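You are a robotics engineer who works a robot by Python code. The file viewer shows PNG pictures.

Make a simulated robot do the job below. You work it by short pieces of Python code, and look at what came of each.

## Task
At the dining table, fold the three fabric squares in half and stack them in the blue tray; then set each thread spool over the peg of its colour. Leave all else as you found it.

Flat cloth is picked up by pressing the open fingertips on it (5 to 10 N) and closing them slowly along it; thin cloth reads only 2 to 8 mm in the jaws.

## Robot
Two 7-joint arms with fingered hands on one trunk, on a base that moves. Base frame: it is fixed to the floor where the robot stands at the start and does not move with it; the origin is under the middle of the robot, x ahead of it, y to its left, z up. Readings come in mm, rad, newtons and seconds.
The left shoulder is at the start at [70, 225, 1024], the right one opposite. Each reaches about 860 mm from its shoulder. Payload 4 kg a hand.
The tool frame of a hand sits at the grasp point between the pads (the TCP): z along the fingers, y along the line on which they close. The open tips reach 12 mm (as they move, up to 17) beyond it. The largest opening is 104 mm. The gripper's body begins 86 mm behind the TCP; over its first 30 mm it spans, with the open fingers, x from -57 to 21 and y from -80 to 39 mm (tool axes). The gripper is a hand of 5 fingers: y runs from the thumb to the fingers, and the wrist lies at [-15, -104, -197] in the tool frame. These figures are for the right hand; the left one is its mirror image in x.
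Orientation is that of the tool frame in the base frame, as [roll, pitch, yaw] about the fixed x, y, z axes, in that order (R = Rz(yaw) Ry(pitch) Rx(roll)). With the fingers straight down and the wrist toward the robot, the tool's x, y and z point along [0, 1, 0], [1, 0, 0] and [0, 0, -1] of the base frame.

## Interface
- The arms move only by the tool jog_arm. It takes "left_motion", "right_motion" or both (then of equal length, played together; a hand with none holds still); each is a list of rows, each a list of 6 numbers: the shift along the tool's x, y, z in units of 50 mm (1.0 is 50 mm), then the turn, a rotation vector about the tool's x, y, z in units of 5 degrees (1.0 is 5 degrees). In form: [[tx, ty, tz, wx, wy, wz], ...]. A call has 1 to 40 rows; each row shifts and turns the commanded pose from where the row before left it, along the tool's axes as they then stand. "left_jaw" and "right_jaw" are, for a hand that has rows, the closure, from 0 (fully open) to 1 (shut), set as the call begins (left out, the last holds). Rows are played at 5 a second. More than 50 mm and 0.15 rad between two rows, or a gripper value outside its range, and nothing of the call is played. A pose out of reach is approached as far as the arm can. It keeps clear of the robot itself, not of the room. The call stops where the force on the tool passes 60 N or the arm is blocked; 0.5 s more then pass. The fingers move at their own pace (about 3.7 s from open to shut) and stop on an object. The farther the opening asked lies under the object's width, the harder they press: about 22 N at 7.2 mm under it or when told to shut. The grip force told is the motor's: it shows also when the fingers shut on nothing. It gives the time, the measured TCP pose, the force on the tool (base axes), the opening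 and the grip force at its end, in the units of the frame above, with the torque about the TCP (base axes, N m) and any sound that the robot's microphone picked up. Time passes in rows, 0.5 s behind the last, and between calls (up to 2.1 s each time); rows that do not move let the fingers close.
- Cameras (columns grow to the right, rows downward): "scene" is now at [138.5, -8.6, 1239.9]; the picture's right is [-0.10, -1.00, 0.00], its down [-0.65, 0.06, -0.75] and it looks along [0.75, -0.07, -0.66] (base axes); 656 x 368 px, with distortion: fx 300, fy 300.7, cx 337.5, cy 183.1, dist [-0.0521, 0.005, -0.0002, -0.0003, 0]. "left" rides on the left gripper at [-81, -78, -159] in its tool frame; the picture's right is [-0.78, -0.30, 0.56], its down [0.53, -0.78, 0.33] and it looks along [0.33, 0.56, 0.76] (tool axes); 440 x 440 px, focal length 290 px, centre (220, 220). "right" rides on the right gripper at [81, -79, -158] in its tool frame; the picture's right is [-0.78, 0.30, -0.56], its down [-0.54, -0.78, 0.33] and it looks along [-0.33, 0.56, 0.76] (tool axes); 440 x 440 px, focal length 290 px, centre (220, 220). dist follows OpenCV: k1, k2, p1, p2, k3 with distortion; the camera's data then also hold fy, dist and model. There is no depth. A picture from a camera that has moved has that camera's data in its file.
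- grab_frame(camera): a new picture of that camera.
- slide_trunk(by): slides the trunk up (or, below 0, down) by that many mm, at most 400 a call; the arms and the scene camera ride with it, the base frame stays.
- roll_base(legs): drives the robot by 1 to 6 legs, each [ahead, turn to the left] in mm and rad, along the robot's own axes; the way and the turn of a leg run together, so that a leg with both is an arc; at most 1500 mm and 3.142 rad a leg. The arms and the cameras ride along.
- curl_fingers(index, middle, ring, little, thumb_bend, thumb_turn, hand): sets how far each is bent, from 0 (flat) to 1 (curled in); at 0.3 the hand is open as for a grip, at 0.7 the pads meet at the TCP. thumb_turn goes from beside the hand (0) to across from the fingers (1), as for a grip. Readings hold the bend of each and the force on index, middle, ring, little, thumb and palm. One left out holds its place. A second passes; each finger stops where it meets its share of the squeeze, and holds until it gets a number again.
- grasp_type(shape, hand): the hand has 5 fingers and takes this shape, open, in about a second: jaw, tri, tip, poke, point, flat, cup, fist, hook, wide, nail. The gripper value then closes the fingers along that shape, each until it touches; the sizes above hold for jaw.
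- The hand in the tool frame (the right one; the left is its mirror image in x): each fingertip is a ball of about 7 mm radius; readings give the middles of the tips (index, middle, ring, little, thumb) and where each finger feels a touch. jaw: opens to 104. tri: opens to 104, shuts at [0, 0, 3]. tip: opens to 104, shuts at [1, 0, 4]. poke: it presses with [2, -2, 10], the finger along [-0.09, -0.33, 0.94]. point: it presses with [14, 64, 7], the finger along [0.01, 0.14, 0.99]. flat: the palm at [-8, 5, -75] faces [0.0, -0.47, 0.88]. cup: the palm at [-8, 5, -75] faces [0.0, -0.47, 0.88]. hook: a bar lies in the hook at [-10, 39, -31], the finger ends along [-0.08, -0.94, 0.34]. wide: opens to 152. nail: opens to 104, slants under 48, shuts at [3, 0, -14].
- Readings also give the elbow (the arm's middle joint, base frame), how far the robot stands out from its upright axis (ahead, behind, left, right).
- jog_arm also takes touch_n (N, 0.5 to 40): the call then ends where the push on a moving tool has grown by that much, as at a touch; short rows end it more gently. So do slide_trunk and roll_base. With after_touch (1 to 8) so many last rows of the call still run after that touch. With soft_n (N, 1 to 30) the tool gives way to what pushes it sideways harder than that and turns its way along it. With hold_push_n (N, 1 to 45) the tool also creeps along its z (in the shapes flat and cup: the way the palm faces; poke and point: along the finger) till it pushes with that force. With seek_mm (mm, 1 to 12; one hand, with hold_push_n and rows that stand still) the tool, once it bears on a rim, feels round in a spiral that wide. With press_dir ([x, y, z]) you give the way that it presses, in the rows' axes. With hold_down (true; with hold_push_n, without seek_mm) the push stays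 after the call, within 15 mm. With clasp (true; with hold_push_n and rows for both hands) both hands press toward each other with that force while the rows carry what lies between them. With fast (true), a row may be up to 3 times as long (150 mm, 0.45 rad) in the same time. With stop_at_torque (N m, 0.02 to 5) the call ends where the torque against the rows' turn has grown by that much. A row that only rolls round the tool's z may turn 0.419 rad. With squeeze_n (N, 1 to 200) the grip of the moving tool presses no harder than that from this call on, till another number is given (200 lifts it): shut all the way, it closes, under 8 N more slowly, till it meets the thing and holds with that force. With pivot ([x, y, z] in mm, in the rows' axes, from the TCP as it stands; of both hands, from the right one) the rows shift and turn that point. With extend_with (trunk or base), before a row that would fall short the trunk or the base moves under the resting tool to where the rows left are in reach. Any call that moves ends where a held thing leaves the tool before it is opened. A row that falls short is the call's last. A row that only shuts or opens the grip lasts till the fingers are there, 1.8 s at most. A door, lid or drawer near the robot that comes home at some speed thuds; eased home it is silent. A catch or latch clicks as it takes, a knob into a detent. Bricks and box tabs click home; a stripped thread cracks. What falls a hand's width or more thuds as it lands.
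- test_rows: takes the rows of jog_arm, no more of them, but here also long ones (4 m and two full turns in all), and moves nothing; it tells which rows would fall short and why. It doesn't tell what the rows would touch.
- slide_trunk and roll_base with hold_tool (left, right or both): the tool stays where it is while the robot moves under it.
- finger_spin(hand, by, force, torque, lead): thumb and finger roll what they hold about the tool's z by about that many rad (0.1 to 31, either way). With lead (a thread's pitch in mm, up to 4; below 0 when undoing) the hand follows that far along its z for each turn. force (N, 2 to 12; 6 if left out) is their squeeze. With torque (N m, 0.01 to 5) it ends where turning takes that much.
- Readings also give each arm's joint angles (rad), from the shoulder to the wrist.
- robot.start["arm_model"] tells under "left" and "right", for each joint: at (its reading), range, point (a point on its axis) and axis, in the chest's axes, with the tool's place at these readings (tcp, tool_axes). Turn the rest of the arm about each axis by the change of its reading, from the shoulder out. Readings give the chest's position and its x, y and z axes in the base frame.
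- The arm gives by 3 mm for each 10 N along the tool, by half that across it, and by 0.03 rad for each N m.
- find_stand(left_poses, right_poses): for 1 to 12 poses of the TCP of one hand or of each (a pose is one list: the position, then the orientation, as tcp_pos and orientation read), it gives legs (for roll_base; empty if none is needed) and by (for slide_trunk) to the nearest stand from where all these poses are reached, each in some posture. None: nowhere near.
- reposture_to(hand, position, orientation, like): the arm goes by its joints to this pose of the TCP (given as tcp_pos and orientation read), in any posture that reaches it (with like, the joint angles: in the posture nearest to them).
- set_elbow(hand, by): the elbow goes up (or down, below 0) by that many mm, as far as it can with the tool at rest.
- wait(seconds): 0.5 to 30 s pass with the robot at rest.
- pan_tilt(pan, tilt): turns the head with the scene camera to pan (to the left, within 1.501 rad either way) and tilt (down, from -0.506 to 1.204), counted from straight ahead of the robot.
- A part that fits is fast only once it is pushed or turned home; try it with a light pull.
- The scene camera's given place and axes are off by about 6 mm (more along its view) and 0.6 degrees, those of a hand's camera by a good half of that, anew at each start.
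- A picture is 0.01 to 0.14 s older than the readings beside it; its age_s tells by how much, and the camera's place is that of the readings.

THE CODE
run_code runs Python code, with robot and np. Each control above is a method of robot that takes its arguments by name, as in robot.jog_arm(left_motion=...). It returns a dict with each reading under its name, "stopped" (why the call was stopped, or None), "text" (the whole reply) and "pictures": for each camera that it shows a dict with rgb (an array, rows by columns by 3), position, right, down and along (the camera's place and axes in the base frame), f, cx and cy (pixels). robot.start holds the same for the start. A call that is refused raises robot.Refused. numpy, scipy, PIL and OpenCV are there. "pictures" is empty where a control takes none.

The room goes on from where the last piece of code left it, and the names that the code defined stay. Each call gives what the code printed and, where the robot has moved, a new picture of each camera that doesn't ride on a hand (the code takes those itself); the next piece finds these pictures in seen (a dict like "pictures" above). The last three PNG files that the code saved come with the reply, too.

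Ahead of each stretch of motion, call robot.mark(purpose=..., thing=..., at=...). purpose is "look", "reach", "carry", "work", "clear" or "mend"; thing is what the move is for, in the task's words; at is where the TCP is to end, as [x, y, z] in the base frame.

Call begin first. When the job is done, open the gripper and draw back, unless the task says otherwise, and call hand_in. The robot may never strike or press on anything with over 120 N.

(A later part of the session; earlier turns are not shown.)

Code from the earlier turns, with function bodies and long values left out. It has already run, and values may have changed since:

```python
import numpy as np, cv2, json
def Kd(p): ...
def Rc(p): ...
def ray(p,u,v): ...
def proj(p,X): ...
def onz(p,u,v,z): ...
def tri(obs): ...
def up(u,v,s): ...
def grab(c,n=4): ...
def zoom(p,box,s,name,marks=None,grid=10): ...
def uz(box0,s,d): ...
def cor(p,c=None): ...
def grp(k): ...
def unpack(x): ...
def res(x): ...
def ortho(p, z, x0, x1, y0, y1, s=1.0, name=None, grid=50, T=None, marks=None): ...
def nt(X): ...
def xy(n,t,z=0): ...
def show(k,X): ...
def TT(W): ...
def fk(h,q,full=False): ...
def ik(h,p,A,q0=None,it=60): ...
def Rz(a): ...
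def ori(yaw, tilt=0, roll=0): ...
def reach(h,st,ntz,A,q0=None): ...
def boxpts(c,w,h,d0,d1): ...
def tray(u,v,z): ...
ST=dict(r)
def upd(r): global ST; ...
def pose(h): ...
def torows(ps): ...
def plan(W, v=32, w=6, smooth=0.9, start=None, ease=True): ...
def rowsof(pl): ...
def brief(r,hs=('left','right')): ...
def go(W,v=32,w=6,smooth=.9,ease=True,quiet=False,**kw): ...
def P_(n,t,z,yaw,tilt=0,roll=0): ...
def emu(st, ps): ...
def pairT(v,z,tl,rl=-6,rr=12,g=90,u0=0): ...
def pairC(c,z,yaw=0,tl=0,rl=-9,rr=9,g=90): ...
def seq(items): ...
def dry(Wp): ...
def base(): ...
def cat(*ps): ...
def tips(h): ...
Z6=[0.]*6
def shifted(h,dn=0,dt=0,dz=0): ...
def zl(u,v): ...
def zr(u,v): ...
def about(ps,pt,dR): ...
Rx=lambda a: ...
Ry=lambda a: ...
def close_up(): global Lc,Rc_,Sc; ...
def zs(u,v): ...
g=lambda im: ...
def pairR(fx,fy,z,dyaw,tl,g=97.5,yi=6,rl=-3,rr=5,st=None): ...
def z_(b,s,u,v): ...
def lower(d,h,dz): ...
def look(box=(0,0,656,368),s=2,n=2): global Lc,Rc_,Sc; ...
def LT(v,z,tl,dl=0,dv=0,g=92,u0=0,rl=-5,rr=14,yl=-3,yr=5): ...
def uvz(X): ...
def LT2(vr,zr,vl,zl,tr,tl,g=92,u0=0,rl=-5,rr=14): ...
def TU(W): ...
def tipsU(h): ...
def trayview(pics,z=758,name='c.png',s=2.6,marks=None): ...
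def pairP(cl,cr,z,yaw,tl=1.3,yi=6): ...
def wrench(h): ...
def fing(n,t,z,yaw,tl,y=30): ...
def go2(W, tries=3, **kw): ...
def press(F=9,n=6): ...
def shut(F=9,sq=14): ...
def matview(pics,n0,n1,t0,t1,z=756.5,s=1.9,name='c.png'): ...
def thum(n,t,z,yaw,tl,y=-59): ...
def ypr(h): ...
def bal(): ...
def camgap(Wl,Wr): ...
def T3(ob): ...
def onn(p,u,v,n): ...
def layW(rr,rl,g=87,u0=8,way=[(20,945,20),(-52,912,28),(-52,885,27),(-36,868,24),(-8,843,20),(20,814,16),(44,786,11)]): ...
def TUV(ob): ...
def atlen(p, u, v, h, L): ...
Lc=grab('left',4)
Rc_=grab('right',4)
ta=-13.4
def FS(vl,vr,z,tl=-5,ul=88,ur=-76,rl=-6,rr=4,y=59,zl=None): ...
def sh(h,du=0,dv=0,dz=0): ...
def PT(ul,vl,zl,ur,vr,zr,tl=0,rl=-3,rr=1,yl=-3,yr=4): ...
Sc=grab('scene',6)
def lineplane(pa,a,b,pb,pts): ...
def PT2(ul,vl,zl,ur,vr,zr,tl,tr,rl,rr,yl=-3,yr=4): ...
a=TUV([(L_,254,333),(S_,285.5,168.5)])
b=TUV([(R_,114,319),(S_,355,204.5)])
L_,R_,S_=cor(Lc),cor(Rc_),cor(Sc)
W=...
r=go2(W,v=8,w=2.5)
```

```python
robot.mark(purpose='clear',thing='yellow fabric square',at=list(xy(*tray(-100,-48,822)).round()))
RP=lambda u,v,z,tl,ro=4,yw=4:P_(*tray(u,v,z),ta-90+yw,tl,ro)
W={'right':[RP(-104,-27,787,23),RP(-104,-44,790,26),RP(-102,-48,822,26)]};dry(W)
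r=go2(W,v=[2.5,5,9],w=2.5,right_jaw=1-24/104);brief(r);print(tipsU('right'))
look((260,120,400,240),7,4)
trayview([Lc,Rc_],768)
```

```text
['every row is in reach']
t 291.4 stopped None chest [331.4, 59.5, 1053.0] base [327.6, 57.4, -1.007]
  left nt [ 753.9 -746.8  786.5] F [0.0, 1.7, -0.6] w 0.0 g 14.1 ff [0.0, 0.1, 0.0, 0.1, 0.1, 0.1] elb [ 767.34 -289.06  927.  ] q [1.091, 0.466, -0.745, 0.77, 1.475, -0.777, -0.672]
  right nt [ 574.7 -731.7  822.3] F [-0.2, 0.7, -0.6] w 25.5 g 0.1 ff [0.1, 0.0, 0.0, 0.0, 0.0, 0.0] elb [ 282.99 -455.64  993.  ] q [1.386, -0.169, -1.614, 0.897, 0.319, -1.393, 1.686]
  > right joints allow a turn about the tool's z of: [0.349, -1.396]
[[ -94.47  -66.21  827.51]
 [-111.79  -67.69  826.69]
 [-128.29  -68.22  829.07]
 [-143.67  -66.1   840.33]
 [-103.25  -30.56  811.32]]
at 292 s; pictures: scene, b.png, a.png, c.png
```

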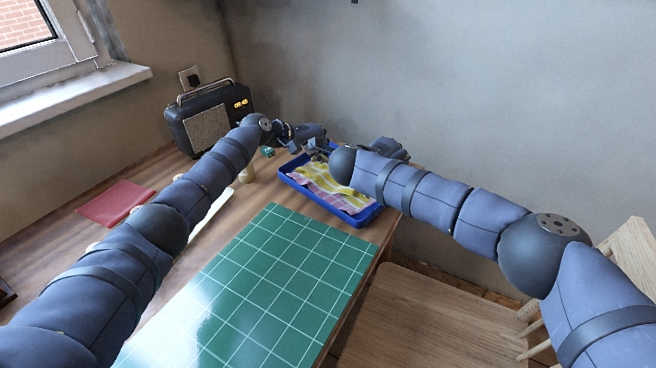

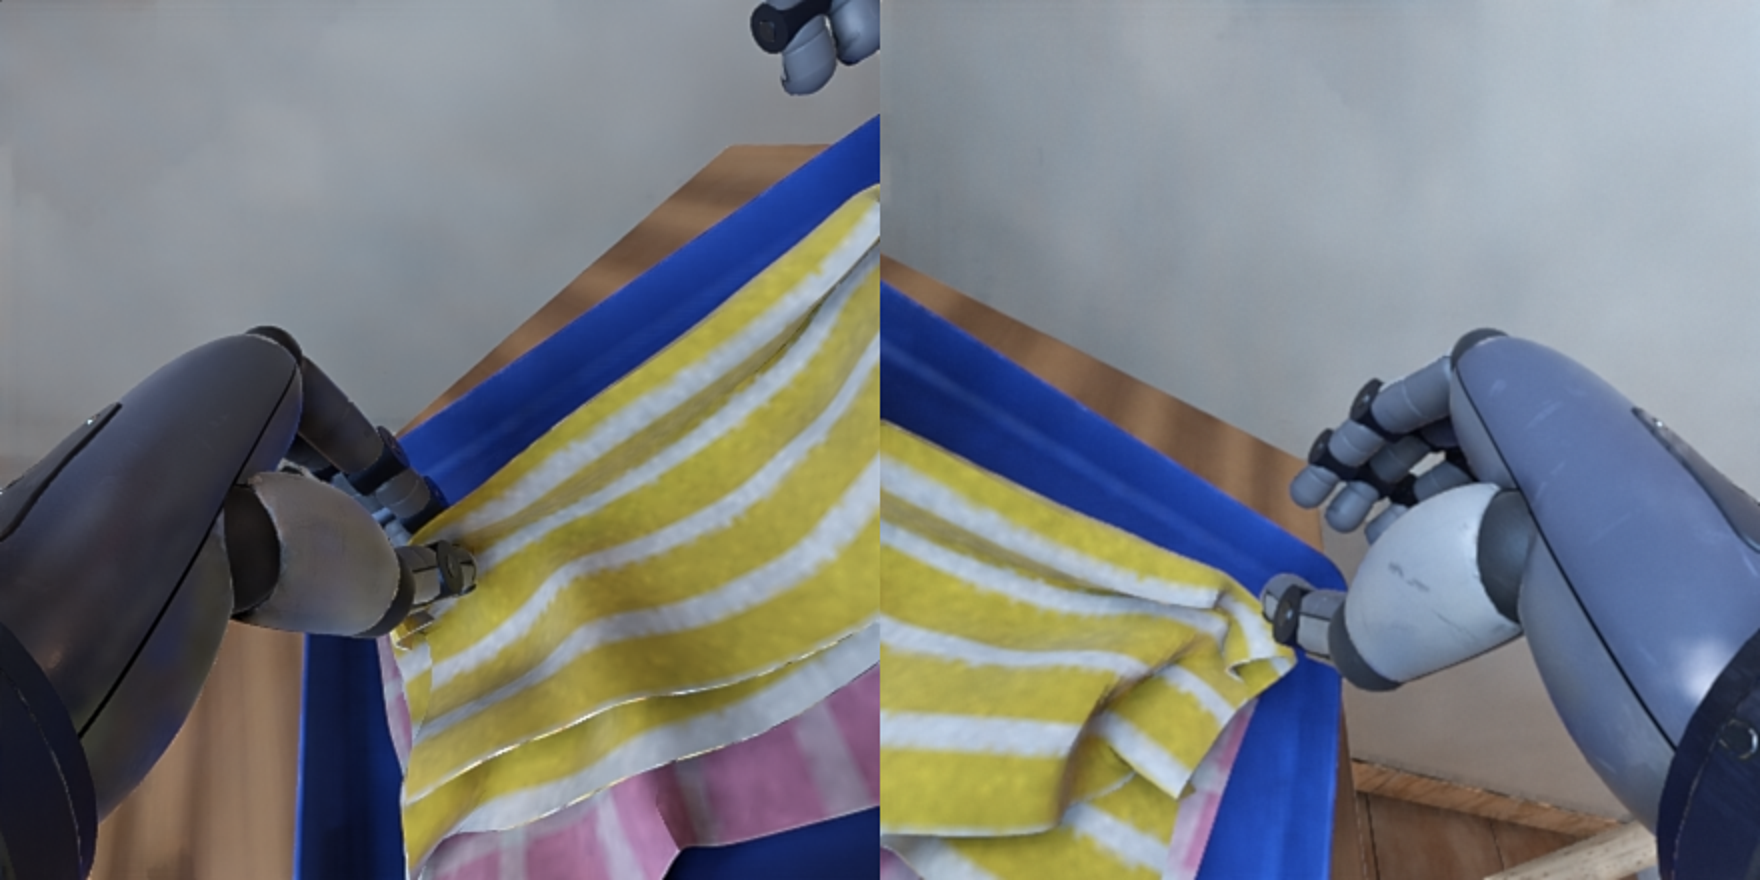

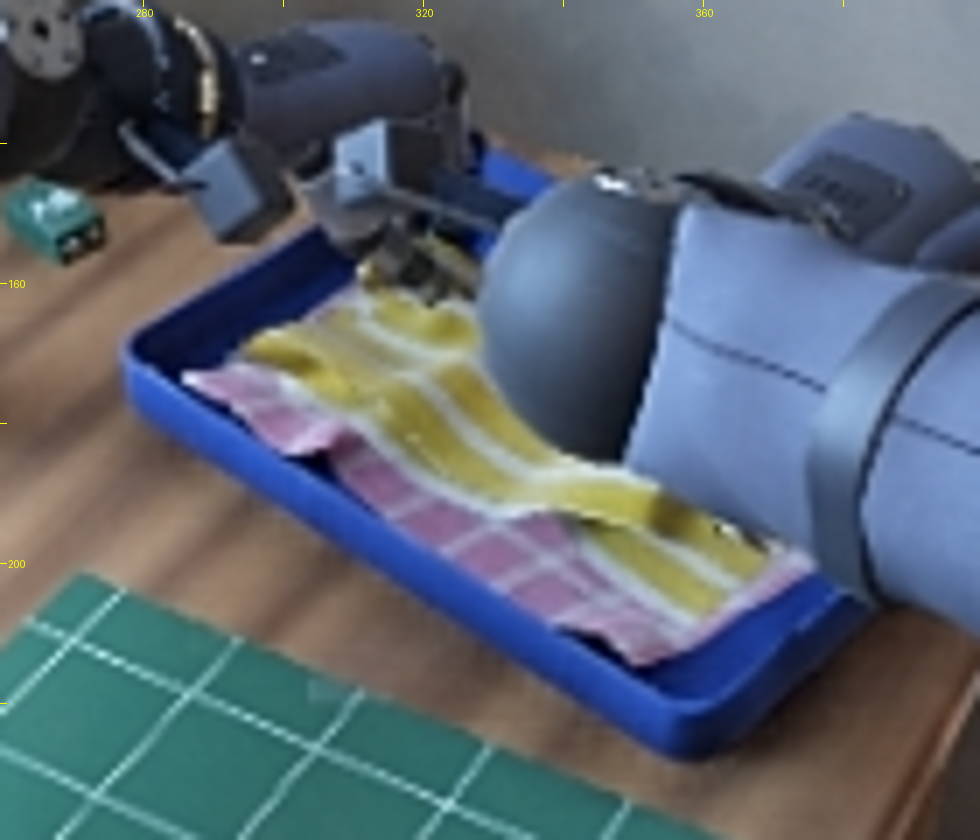

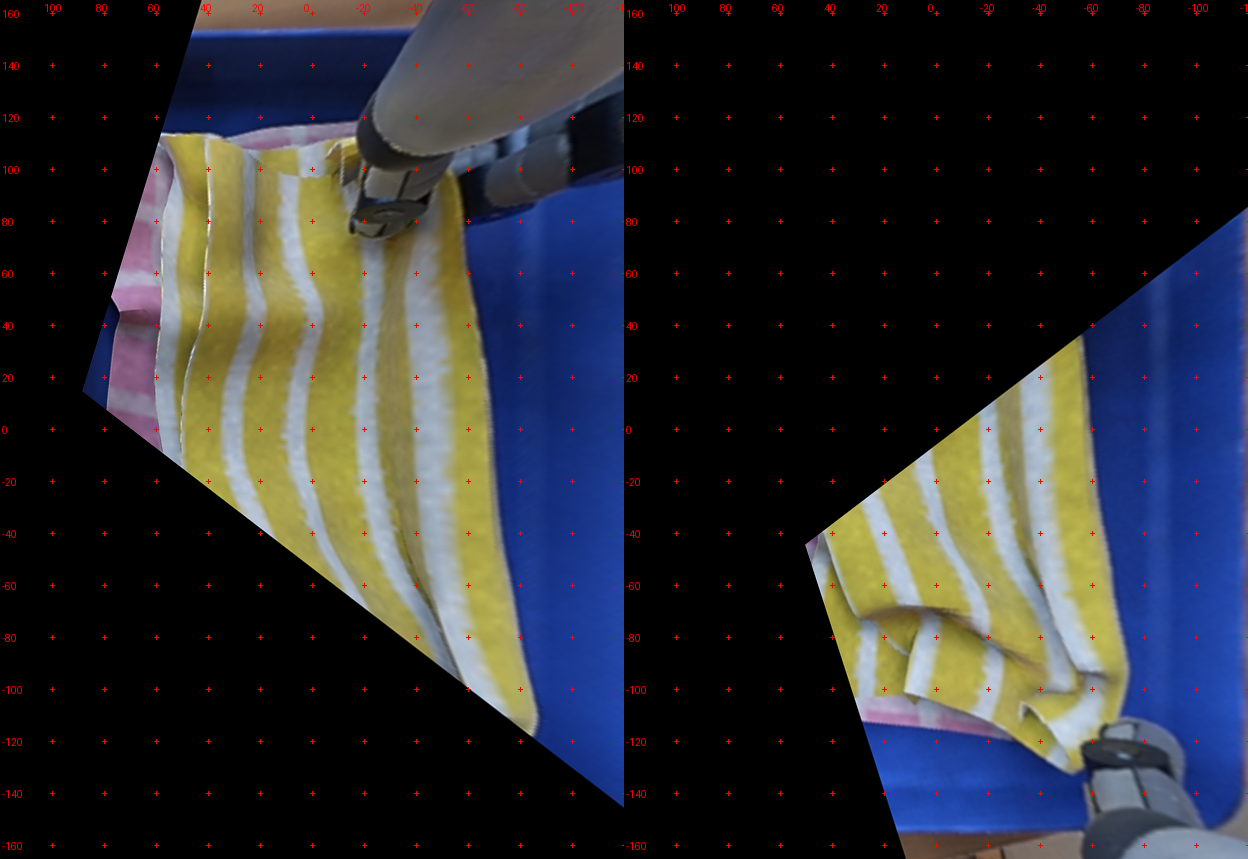

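```python
Rc_=grab('right',6);Sc=grab('scene',6)
zoom(Rc_,(60,270,240,440),7,'b.png',grid=10);zoom(Sc,(325,175,385,220),18,'a.png',grid=5)
```

```text
at 292 s; pictures: b.png, a.png
```

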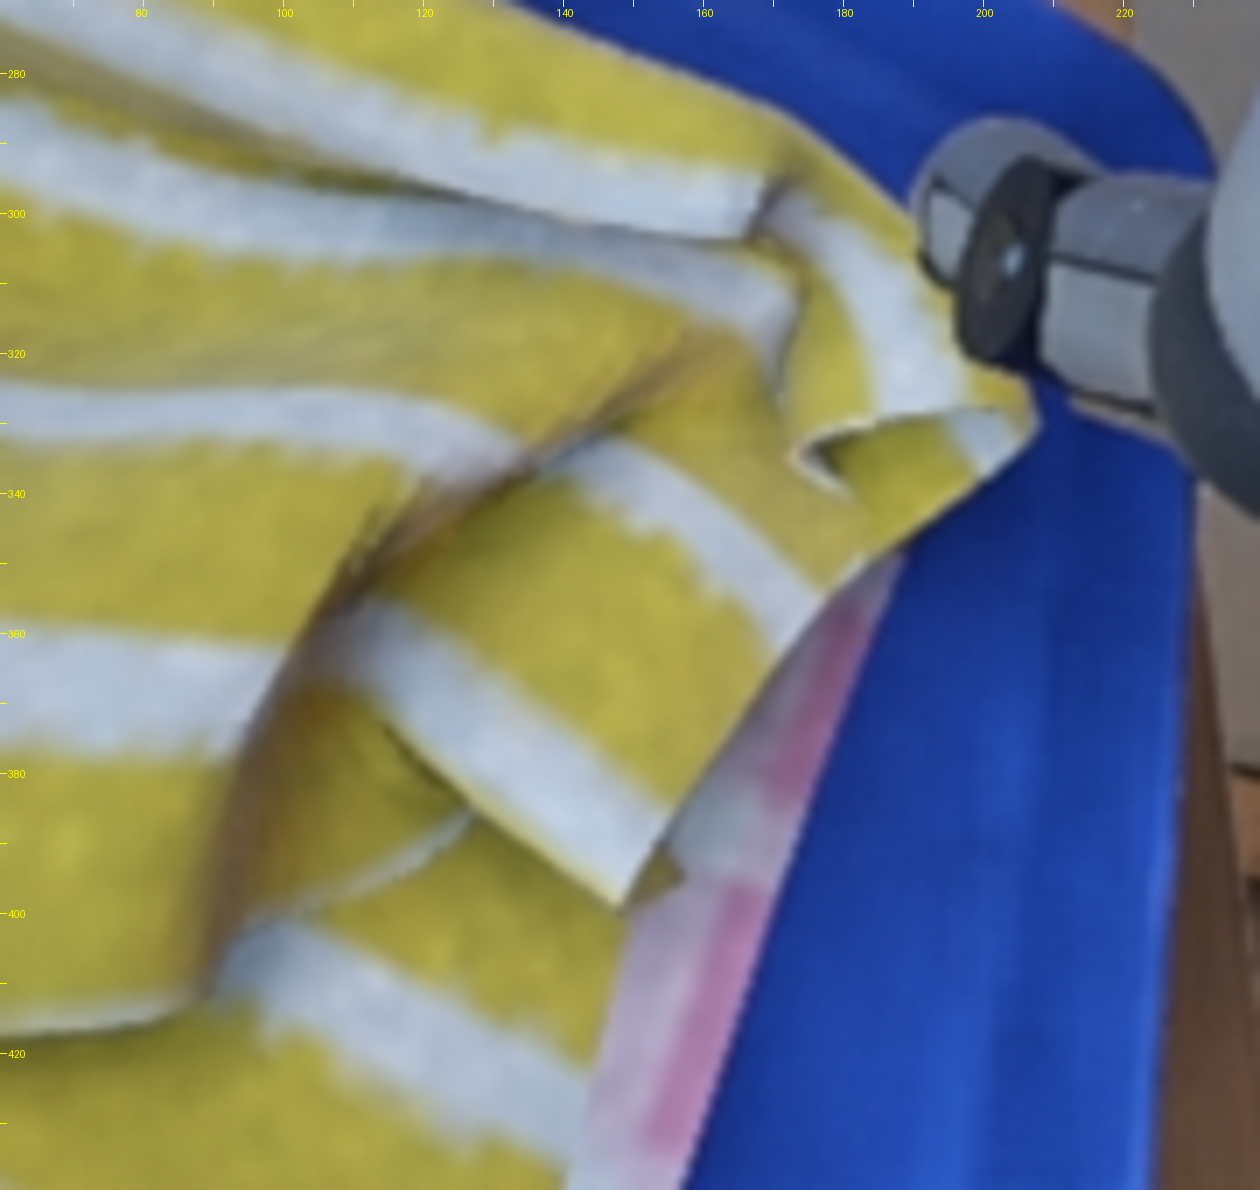

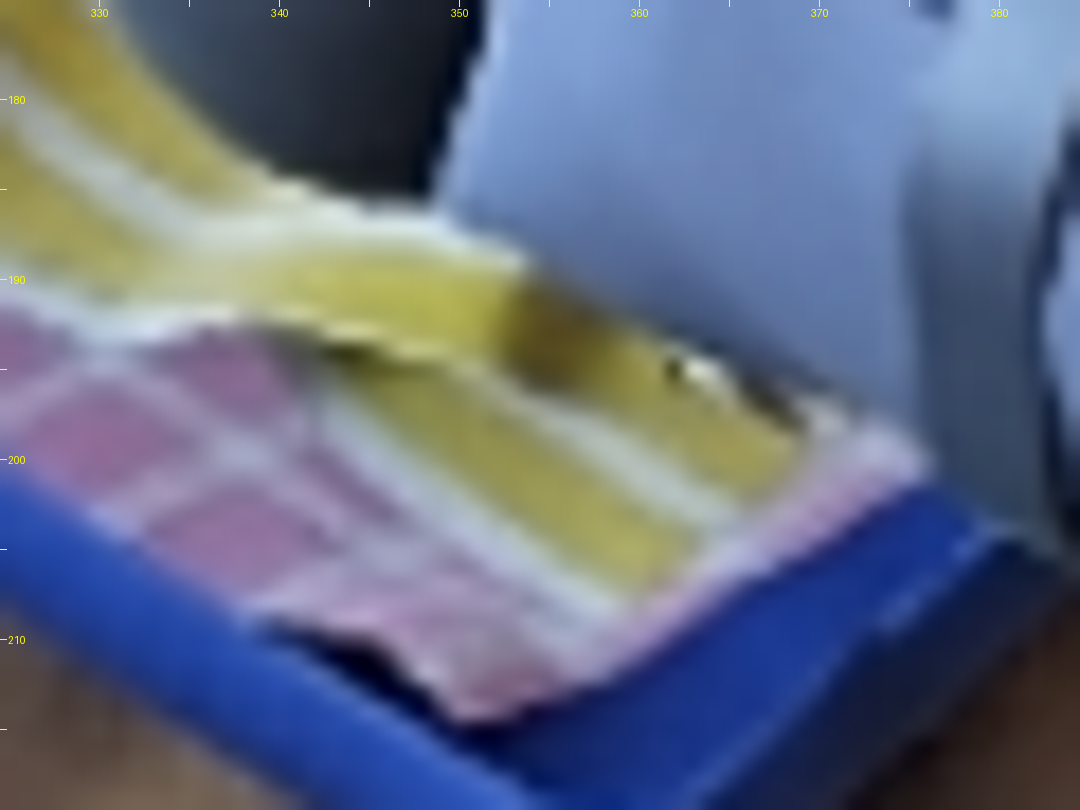

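```python
def TH(u,v,z,tl=20,ro=4,yw=4):
    A=ori(ta-90+yw,tl,ro);return xy(*tray(u,v,z))-A@np.array(ST['right_fingertips'][4]),A
robot.mark(purpose='mend',thing='yellow fabric square',at=list(TH(-86,-38,766)[0].round()))
W={'right':[TH(-93,-10,795),TH(-93,-11,766.5),TH(-88,-37,766.3,22)]};dry(W);print([camgap(pose('left'),b) for b in W['right']])
r=go({'right':W['right'][:2]},v=[9,6],w=2.5);print(tipsU('right'))
r=go({'right':W['right'][2:]},v=4);print(tipsU('right'))
look((300,160,400,240),10,4)
trayview([Lc,Rc_],768)
```

```text
['every row is in reach']
[(np.float64(48.5), array([ 44.7,  -2.5, -18.6])), (np.float64(46.1), array([45. , -1.5,  9.9])), (np.float64(51.6), array([45.4, 20.3, 14.1]))]
t 293.8 stopped None chest [331.4, 59.5, 1052.6] base [327.6, 57.4, -1.007]
  right nt [ 589.1 -716.1  776.3] F [-0.9, 0.4, 0.7] w 25.5 g 0.1 ff [0.0, 0.0, 0.1, 0.1, 0.1, 0.0] elb [ 300.88 -442.49  977.  ] q [1.332, -0.232, -1.62, 0.784, 0.38, -1.328, 1.686]
  > right joints allow a turn about the tool's z of: [0.175, -1.222]
[[ -84.12  -48.11  779.56]
 [-101.44  -49.48  778.6 ]
 [-117.94  -50.24  780.93]
 [-133.31  -49.29  792.37]
 [ -92.87  -10.95  767.21]]
t 296.1 stopped None chest [331.2, 59.5, 1052.6] base [327.6, 57.4, -1.007]
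  right nt [ 588.3 -742.3  774.6] F [-1.1, 1.0, -1.0] w 21.1 g 2.2 ff [0.0, 0.1, 0.0, 0.0, 0.0, 0.0] elb [ 313.12 -433.83  976.  ] q [1.325, -0.279, -1.62, 0.623, 0.36, -1.218, 1.648]
  > right joints allow a turn about the tool's z of: [0.0, -1.222]
[[ -79.62  -69.12  777.18]
 [ -96.55  -71.94  777.05]
 [-112.9   -70.31  776.63]
 [-129.13  -68.38  789.29]
 [ -86.25  -44.66  768.58]]
at 297 s; pictures: scene, b.png, a.png, c.png
```

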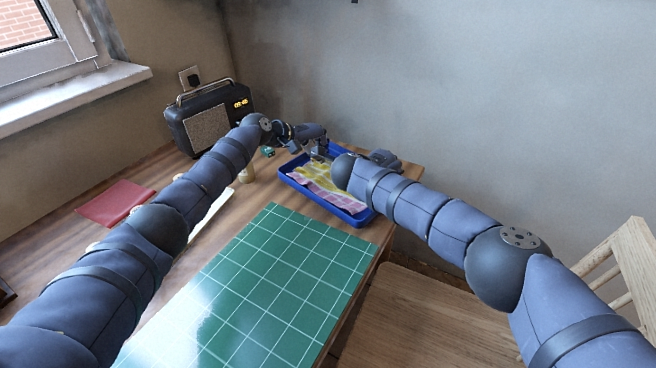

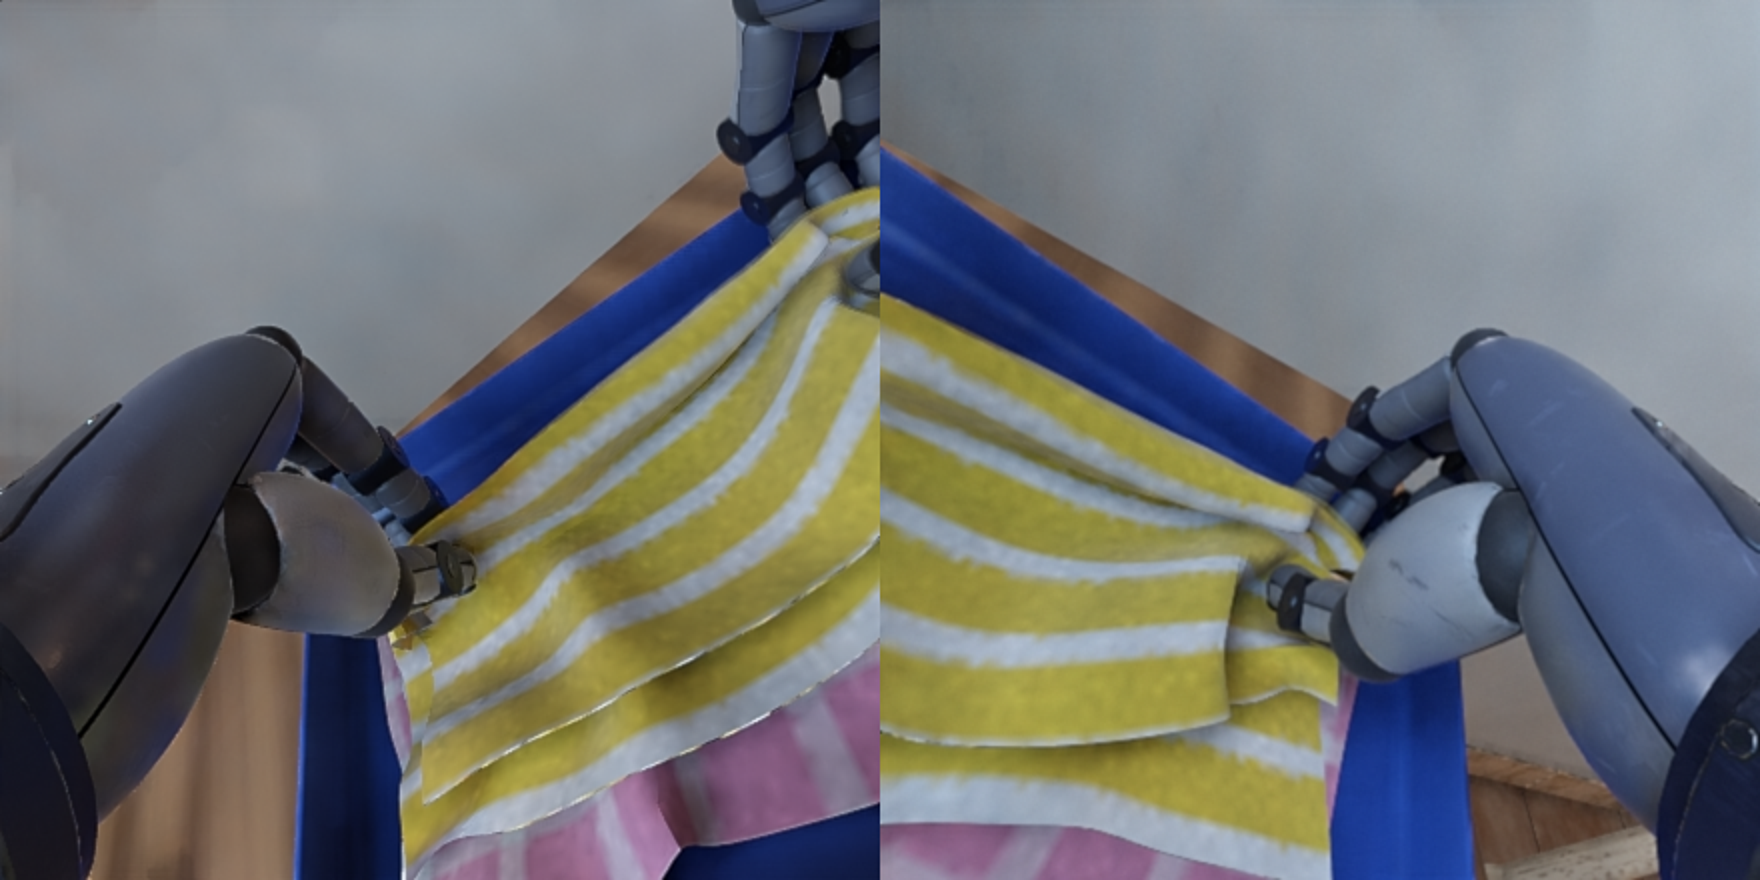

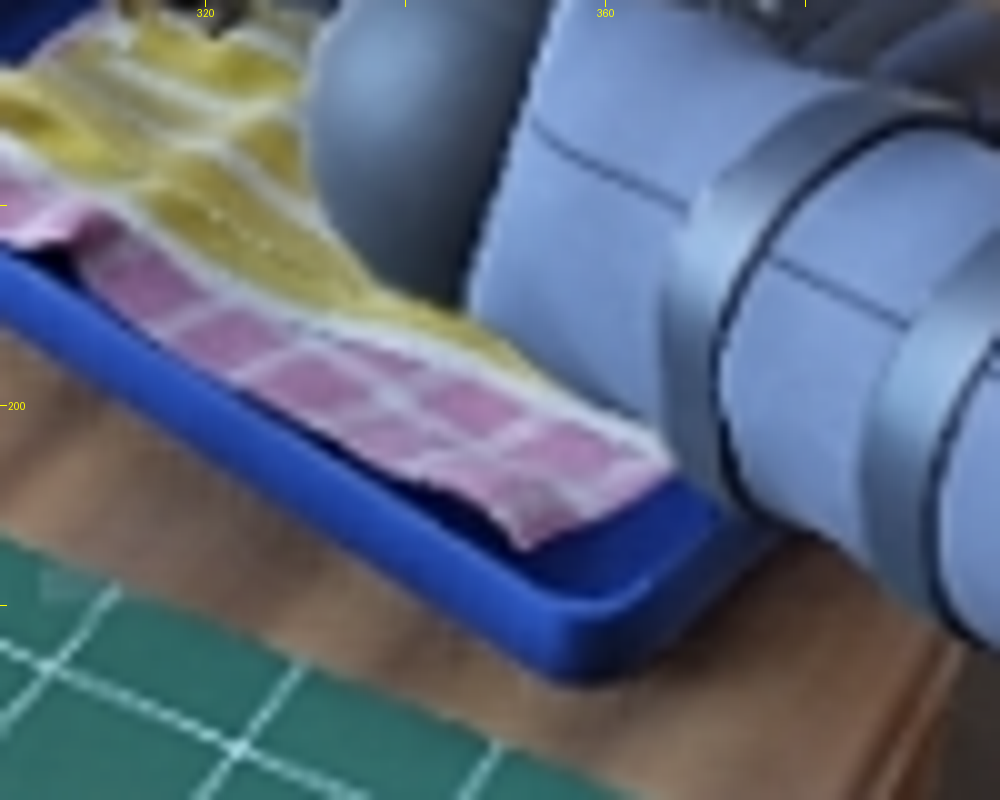

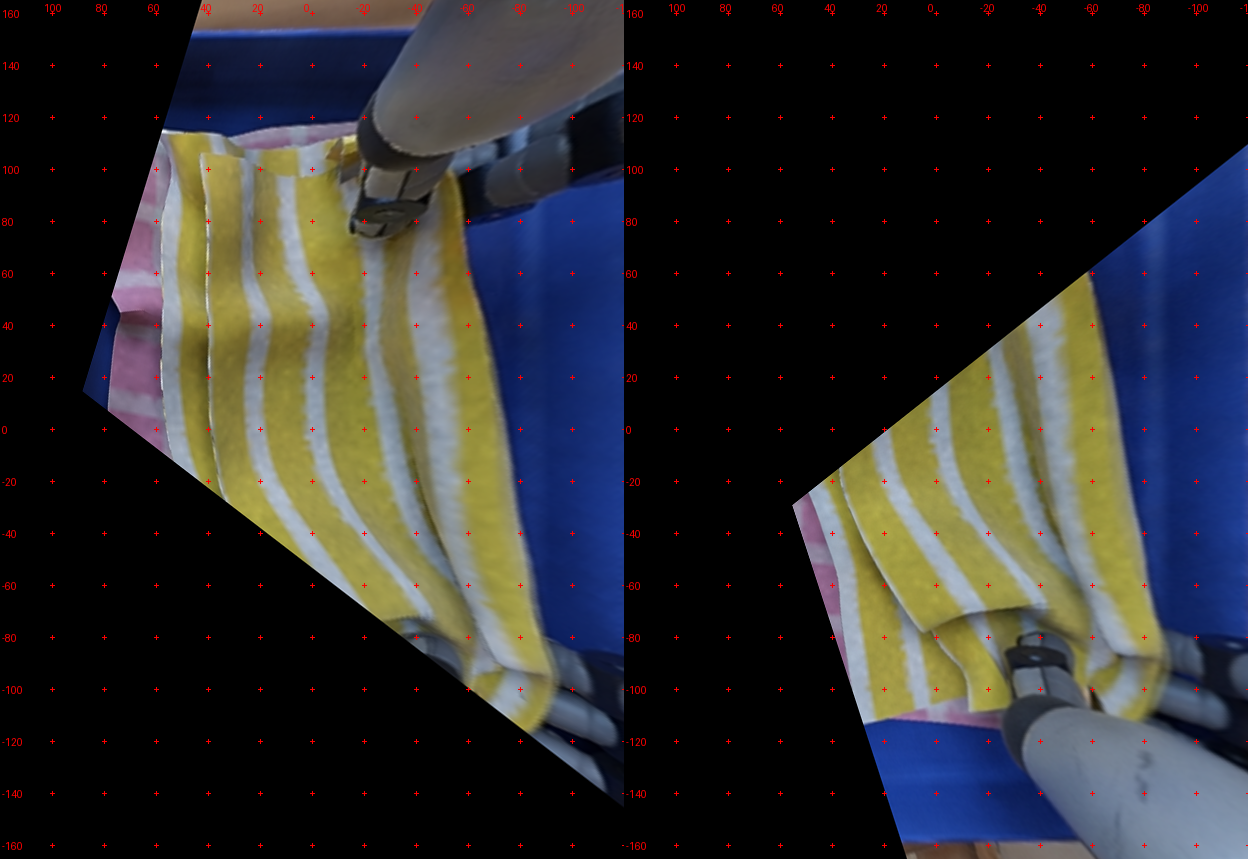

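```python
L_,R_=cor(Lc),cor(Rc_)
print('kink w4 lower',TUV([(L_,414,119),(R_,215,264)]),'kink top',TUV([(L_,404,110),(R_,214,248)]))
zoom(Lc,(340,60,440,180),8,'a.png',grid=10);zoom(Rc_,(150,210,270,370),7,'b.png',grid=10)
for tl in(20,14,8):dry({'right':[RP(-100,-58,781,tl,8)]})
```

```text
kink w4 lower [-82.6 -58.  779.6] kink top [-68.5 -40.1 803.3]
    ['every row is in reach']
    ['every row is in reach']
    ['every row is in reach']
at 297 s; pictures: scene, a.png, b.png
```

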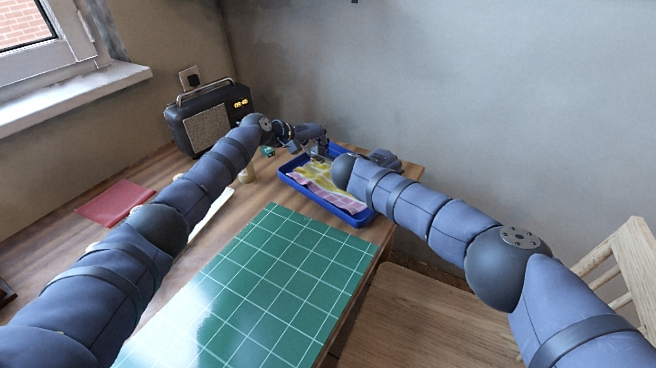

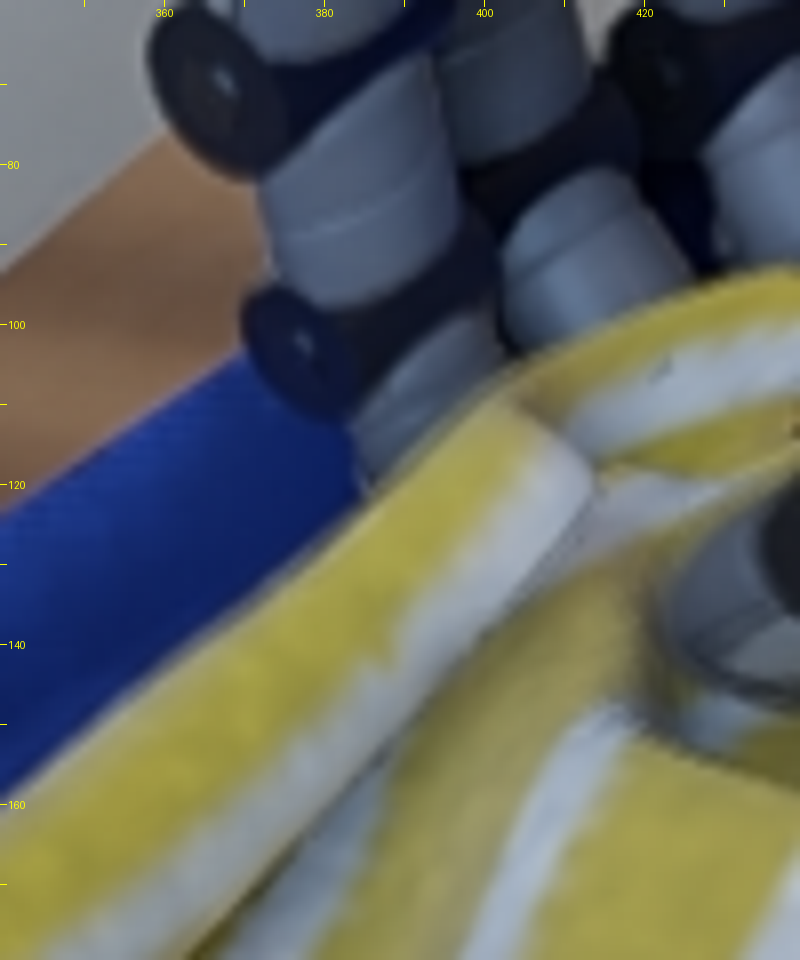

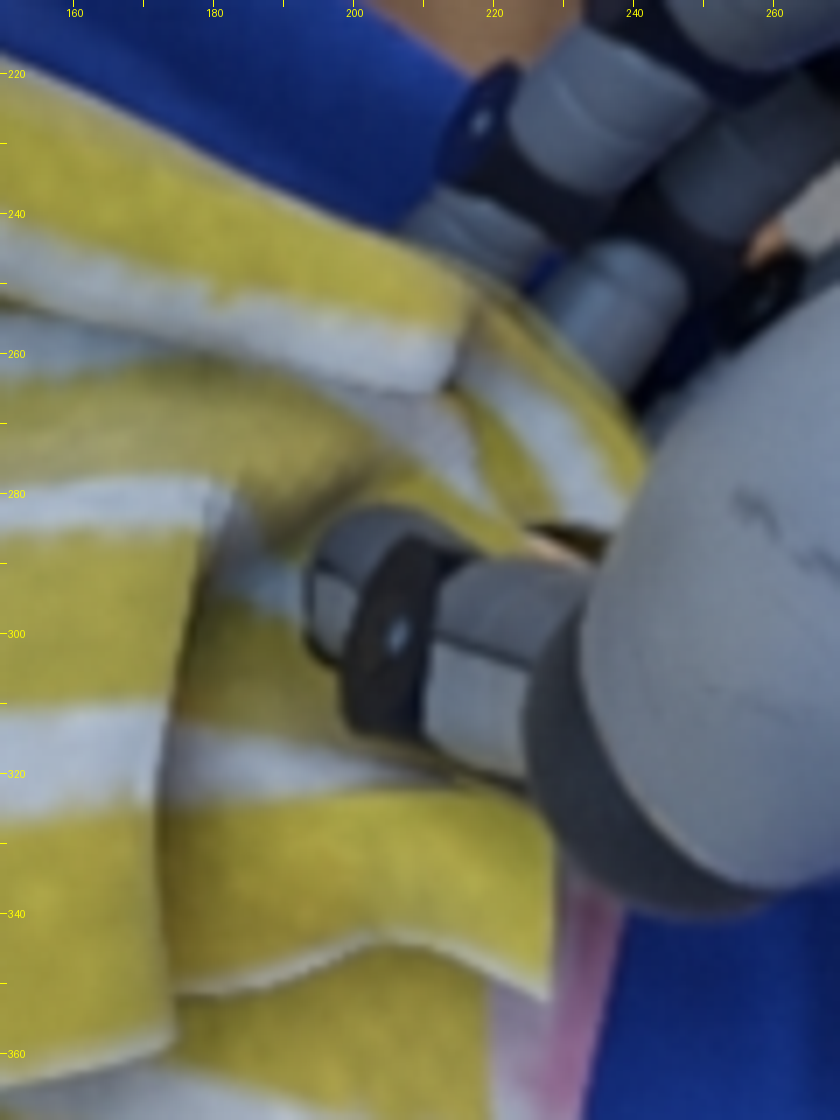

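```python
r=go({'right':[RP(-94,-57,778,13,5)]},v=3,w=2.5,quiet=True);print(tipsU('right'))
for i in range(3):
    r=upd(robot.jog_arm(right_motion=[Z6]*5,right_jaw=1,squeeze_n=14))
    if not r['stopped']:break
brief(r);print(ST['right_fingertips'],camgap(pose('left'),pose('right')))
look((300,160,400,240),10,4)
```

```text
[[ -86.32  -75.74  780.07]
 [-102.87  -77.29  778.49]
 [-120.24  -78.2   781.12]
 [-136.2   -77.54  791.78]
 [ -94.89  -38.36  772.15]]
t 301.2 stopped None chest [331.3, 59.5, 1052.6] base [327.6, 57.4, -1.007]
  left nt [ 753.9 -746.8  786.6] F [0.1, 2.4, -0.7] w 0.0 g 14.2 ff [0.0, 0.0, 0.1, 0.0, 0.0, 0.0] elb [ 768.29 -289.36  927.  ] q [1.091, 0.466, -0.745, 0.771, 1.473, -0.777, -0.672]
  right nt [ 580.7 -742.4  778.8] F [0.4, 1.3, -0.7] w 0.0 g 13.8 ff [0.0, 0.0, 0.0, 0.0, 0.0, 0.0] elb [ 304.34 -441.51  984.  ] q [1.349, -0.244, -1.52, 0.625, 0.483, -1.213, 1.525]
  > left_mean force: [0.32, 2.22, -0.6]
  > right_mean force: [0.52, 1.24, -0.74]
  > right joints allow a turn about the tool's z of: [0.0, -1.222]
[[8.0, 3.2, 3.8], [-11.6, 3.1, 4.3], [-26.3, -1.2, 0.4], [-43.3, 0.4, -12.1], [0.9, -9.3, 4.0]] (np.float64(70.5), array([58.1, 39.2, -8.3]))
at 301 s; pictures: scene, b.png, a.png
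```

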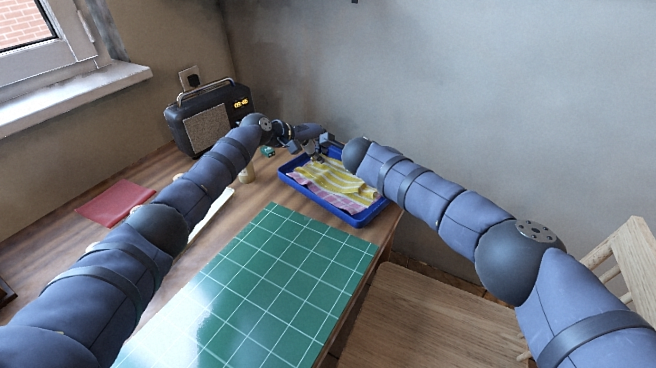

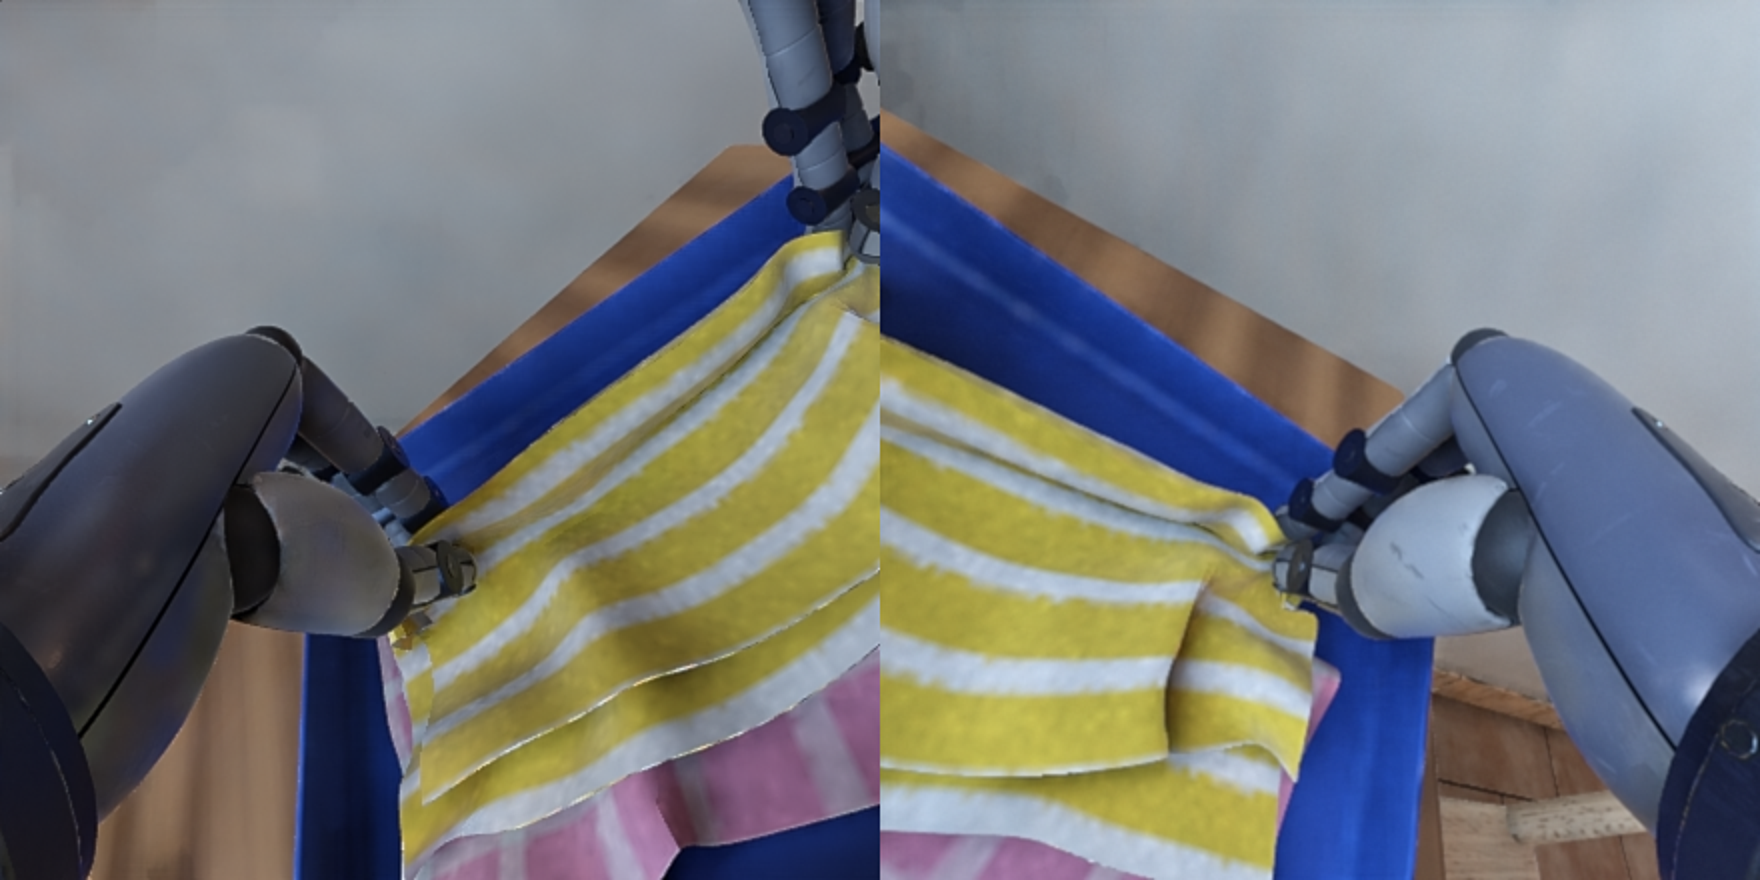

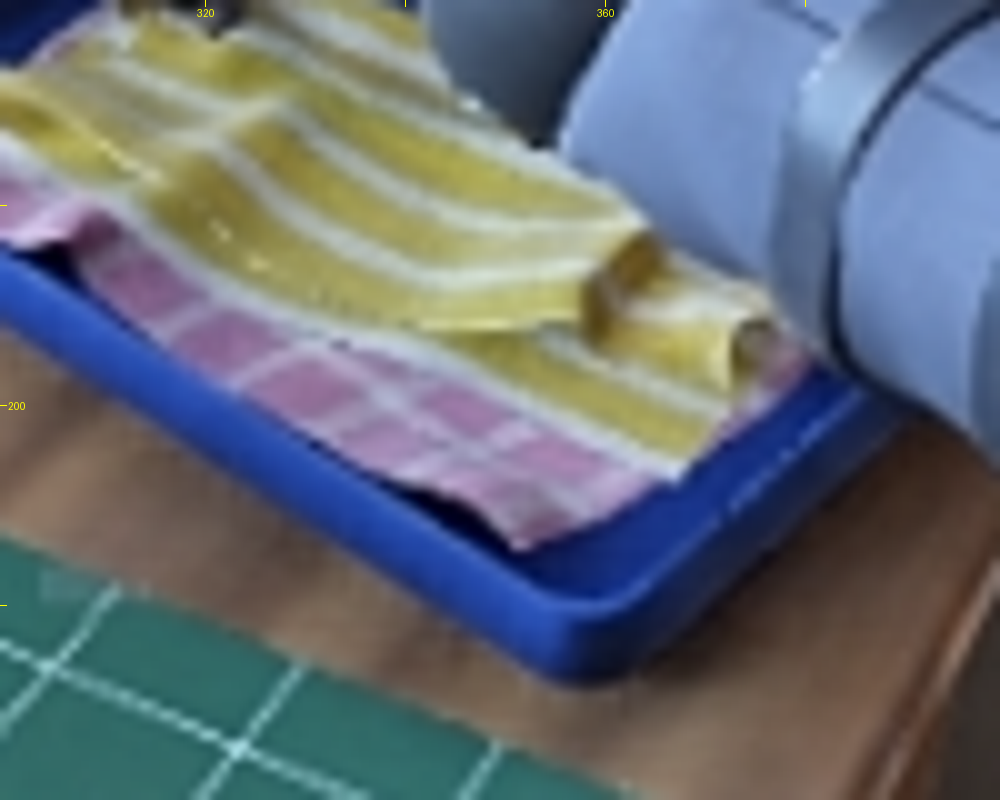

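```python
robot.mark(purpose='mend',thing='yellow fabric square',at=list(xy(*tray(-100,25,850)).round()))
W=cat(PT2(73,-12,812,-97,-44,808,18,13,-4,5),PT2(73,14,842,-100,-10,840,10,8,-4,5),PT2(73,44,856,-102,26,854,4,4,-4,5));dry(W);print([camgap(a,b)[0] for a,b in zip(W['left'],W['right'])])
r=go2(W,v=9,w=2.5);brief(r)
look((270,140,400,230),8,4)
trayview([Lc,Rc_],768)
```

```text
['every row is in reach']
[np.float64(64.2), np.float64(56.3), np.float64(52.2)]
t 304.8 stopped None chest [331.3, 59.3, 1053.8] base [327.6, 57.4, -1.007]
  left nt [ 765.5 -683.   856.1] F [-0.4, 1.5, -1.0] w 0.0 g 13.9 ff [0.0, 0.0, 0.1, 0.2, 0.0, 0.0] elb [ 805.46 -275.06  979.  ] q [1.255, 0.609, -0.901, 0.997, 1.353, -1.148, -0.3]
  right nt [ 591.9 -660.8  854.3] F [-0.3, 0.0, -0.7] w 0.0 g 13.4 ff [0.1, 0.0, 0.0, 0.0, 0.0, 0.2] elb [ 279.58 -462.95 1027.  ] q [1.48, -0.152, -1.454, 0.993, 0.716, -1.534, 1.566]
  > left joints allow a turn about the tool's z of: [0.524, -2.094]
  > right joints allow a turn about the tool's z of: [0.349, -2.094]
at 306 s; pictures: scene, b.png, a.png, c.png
```

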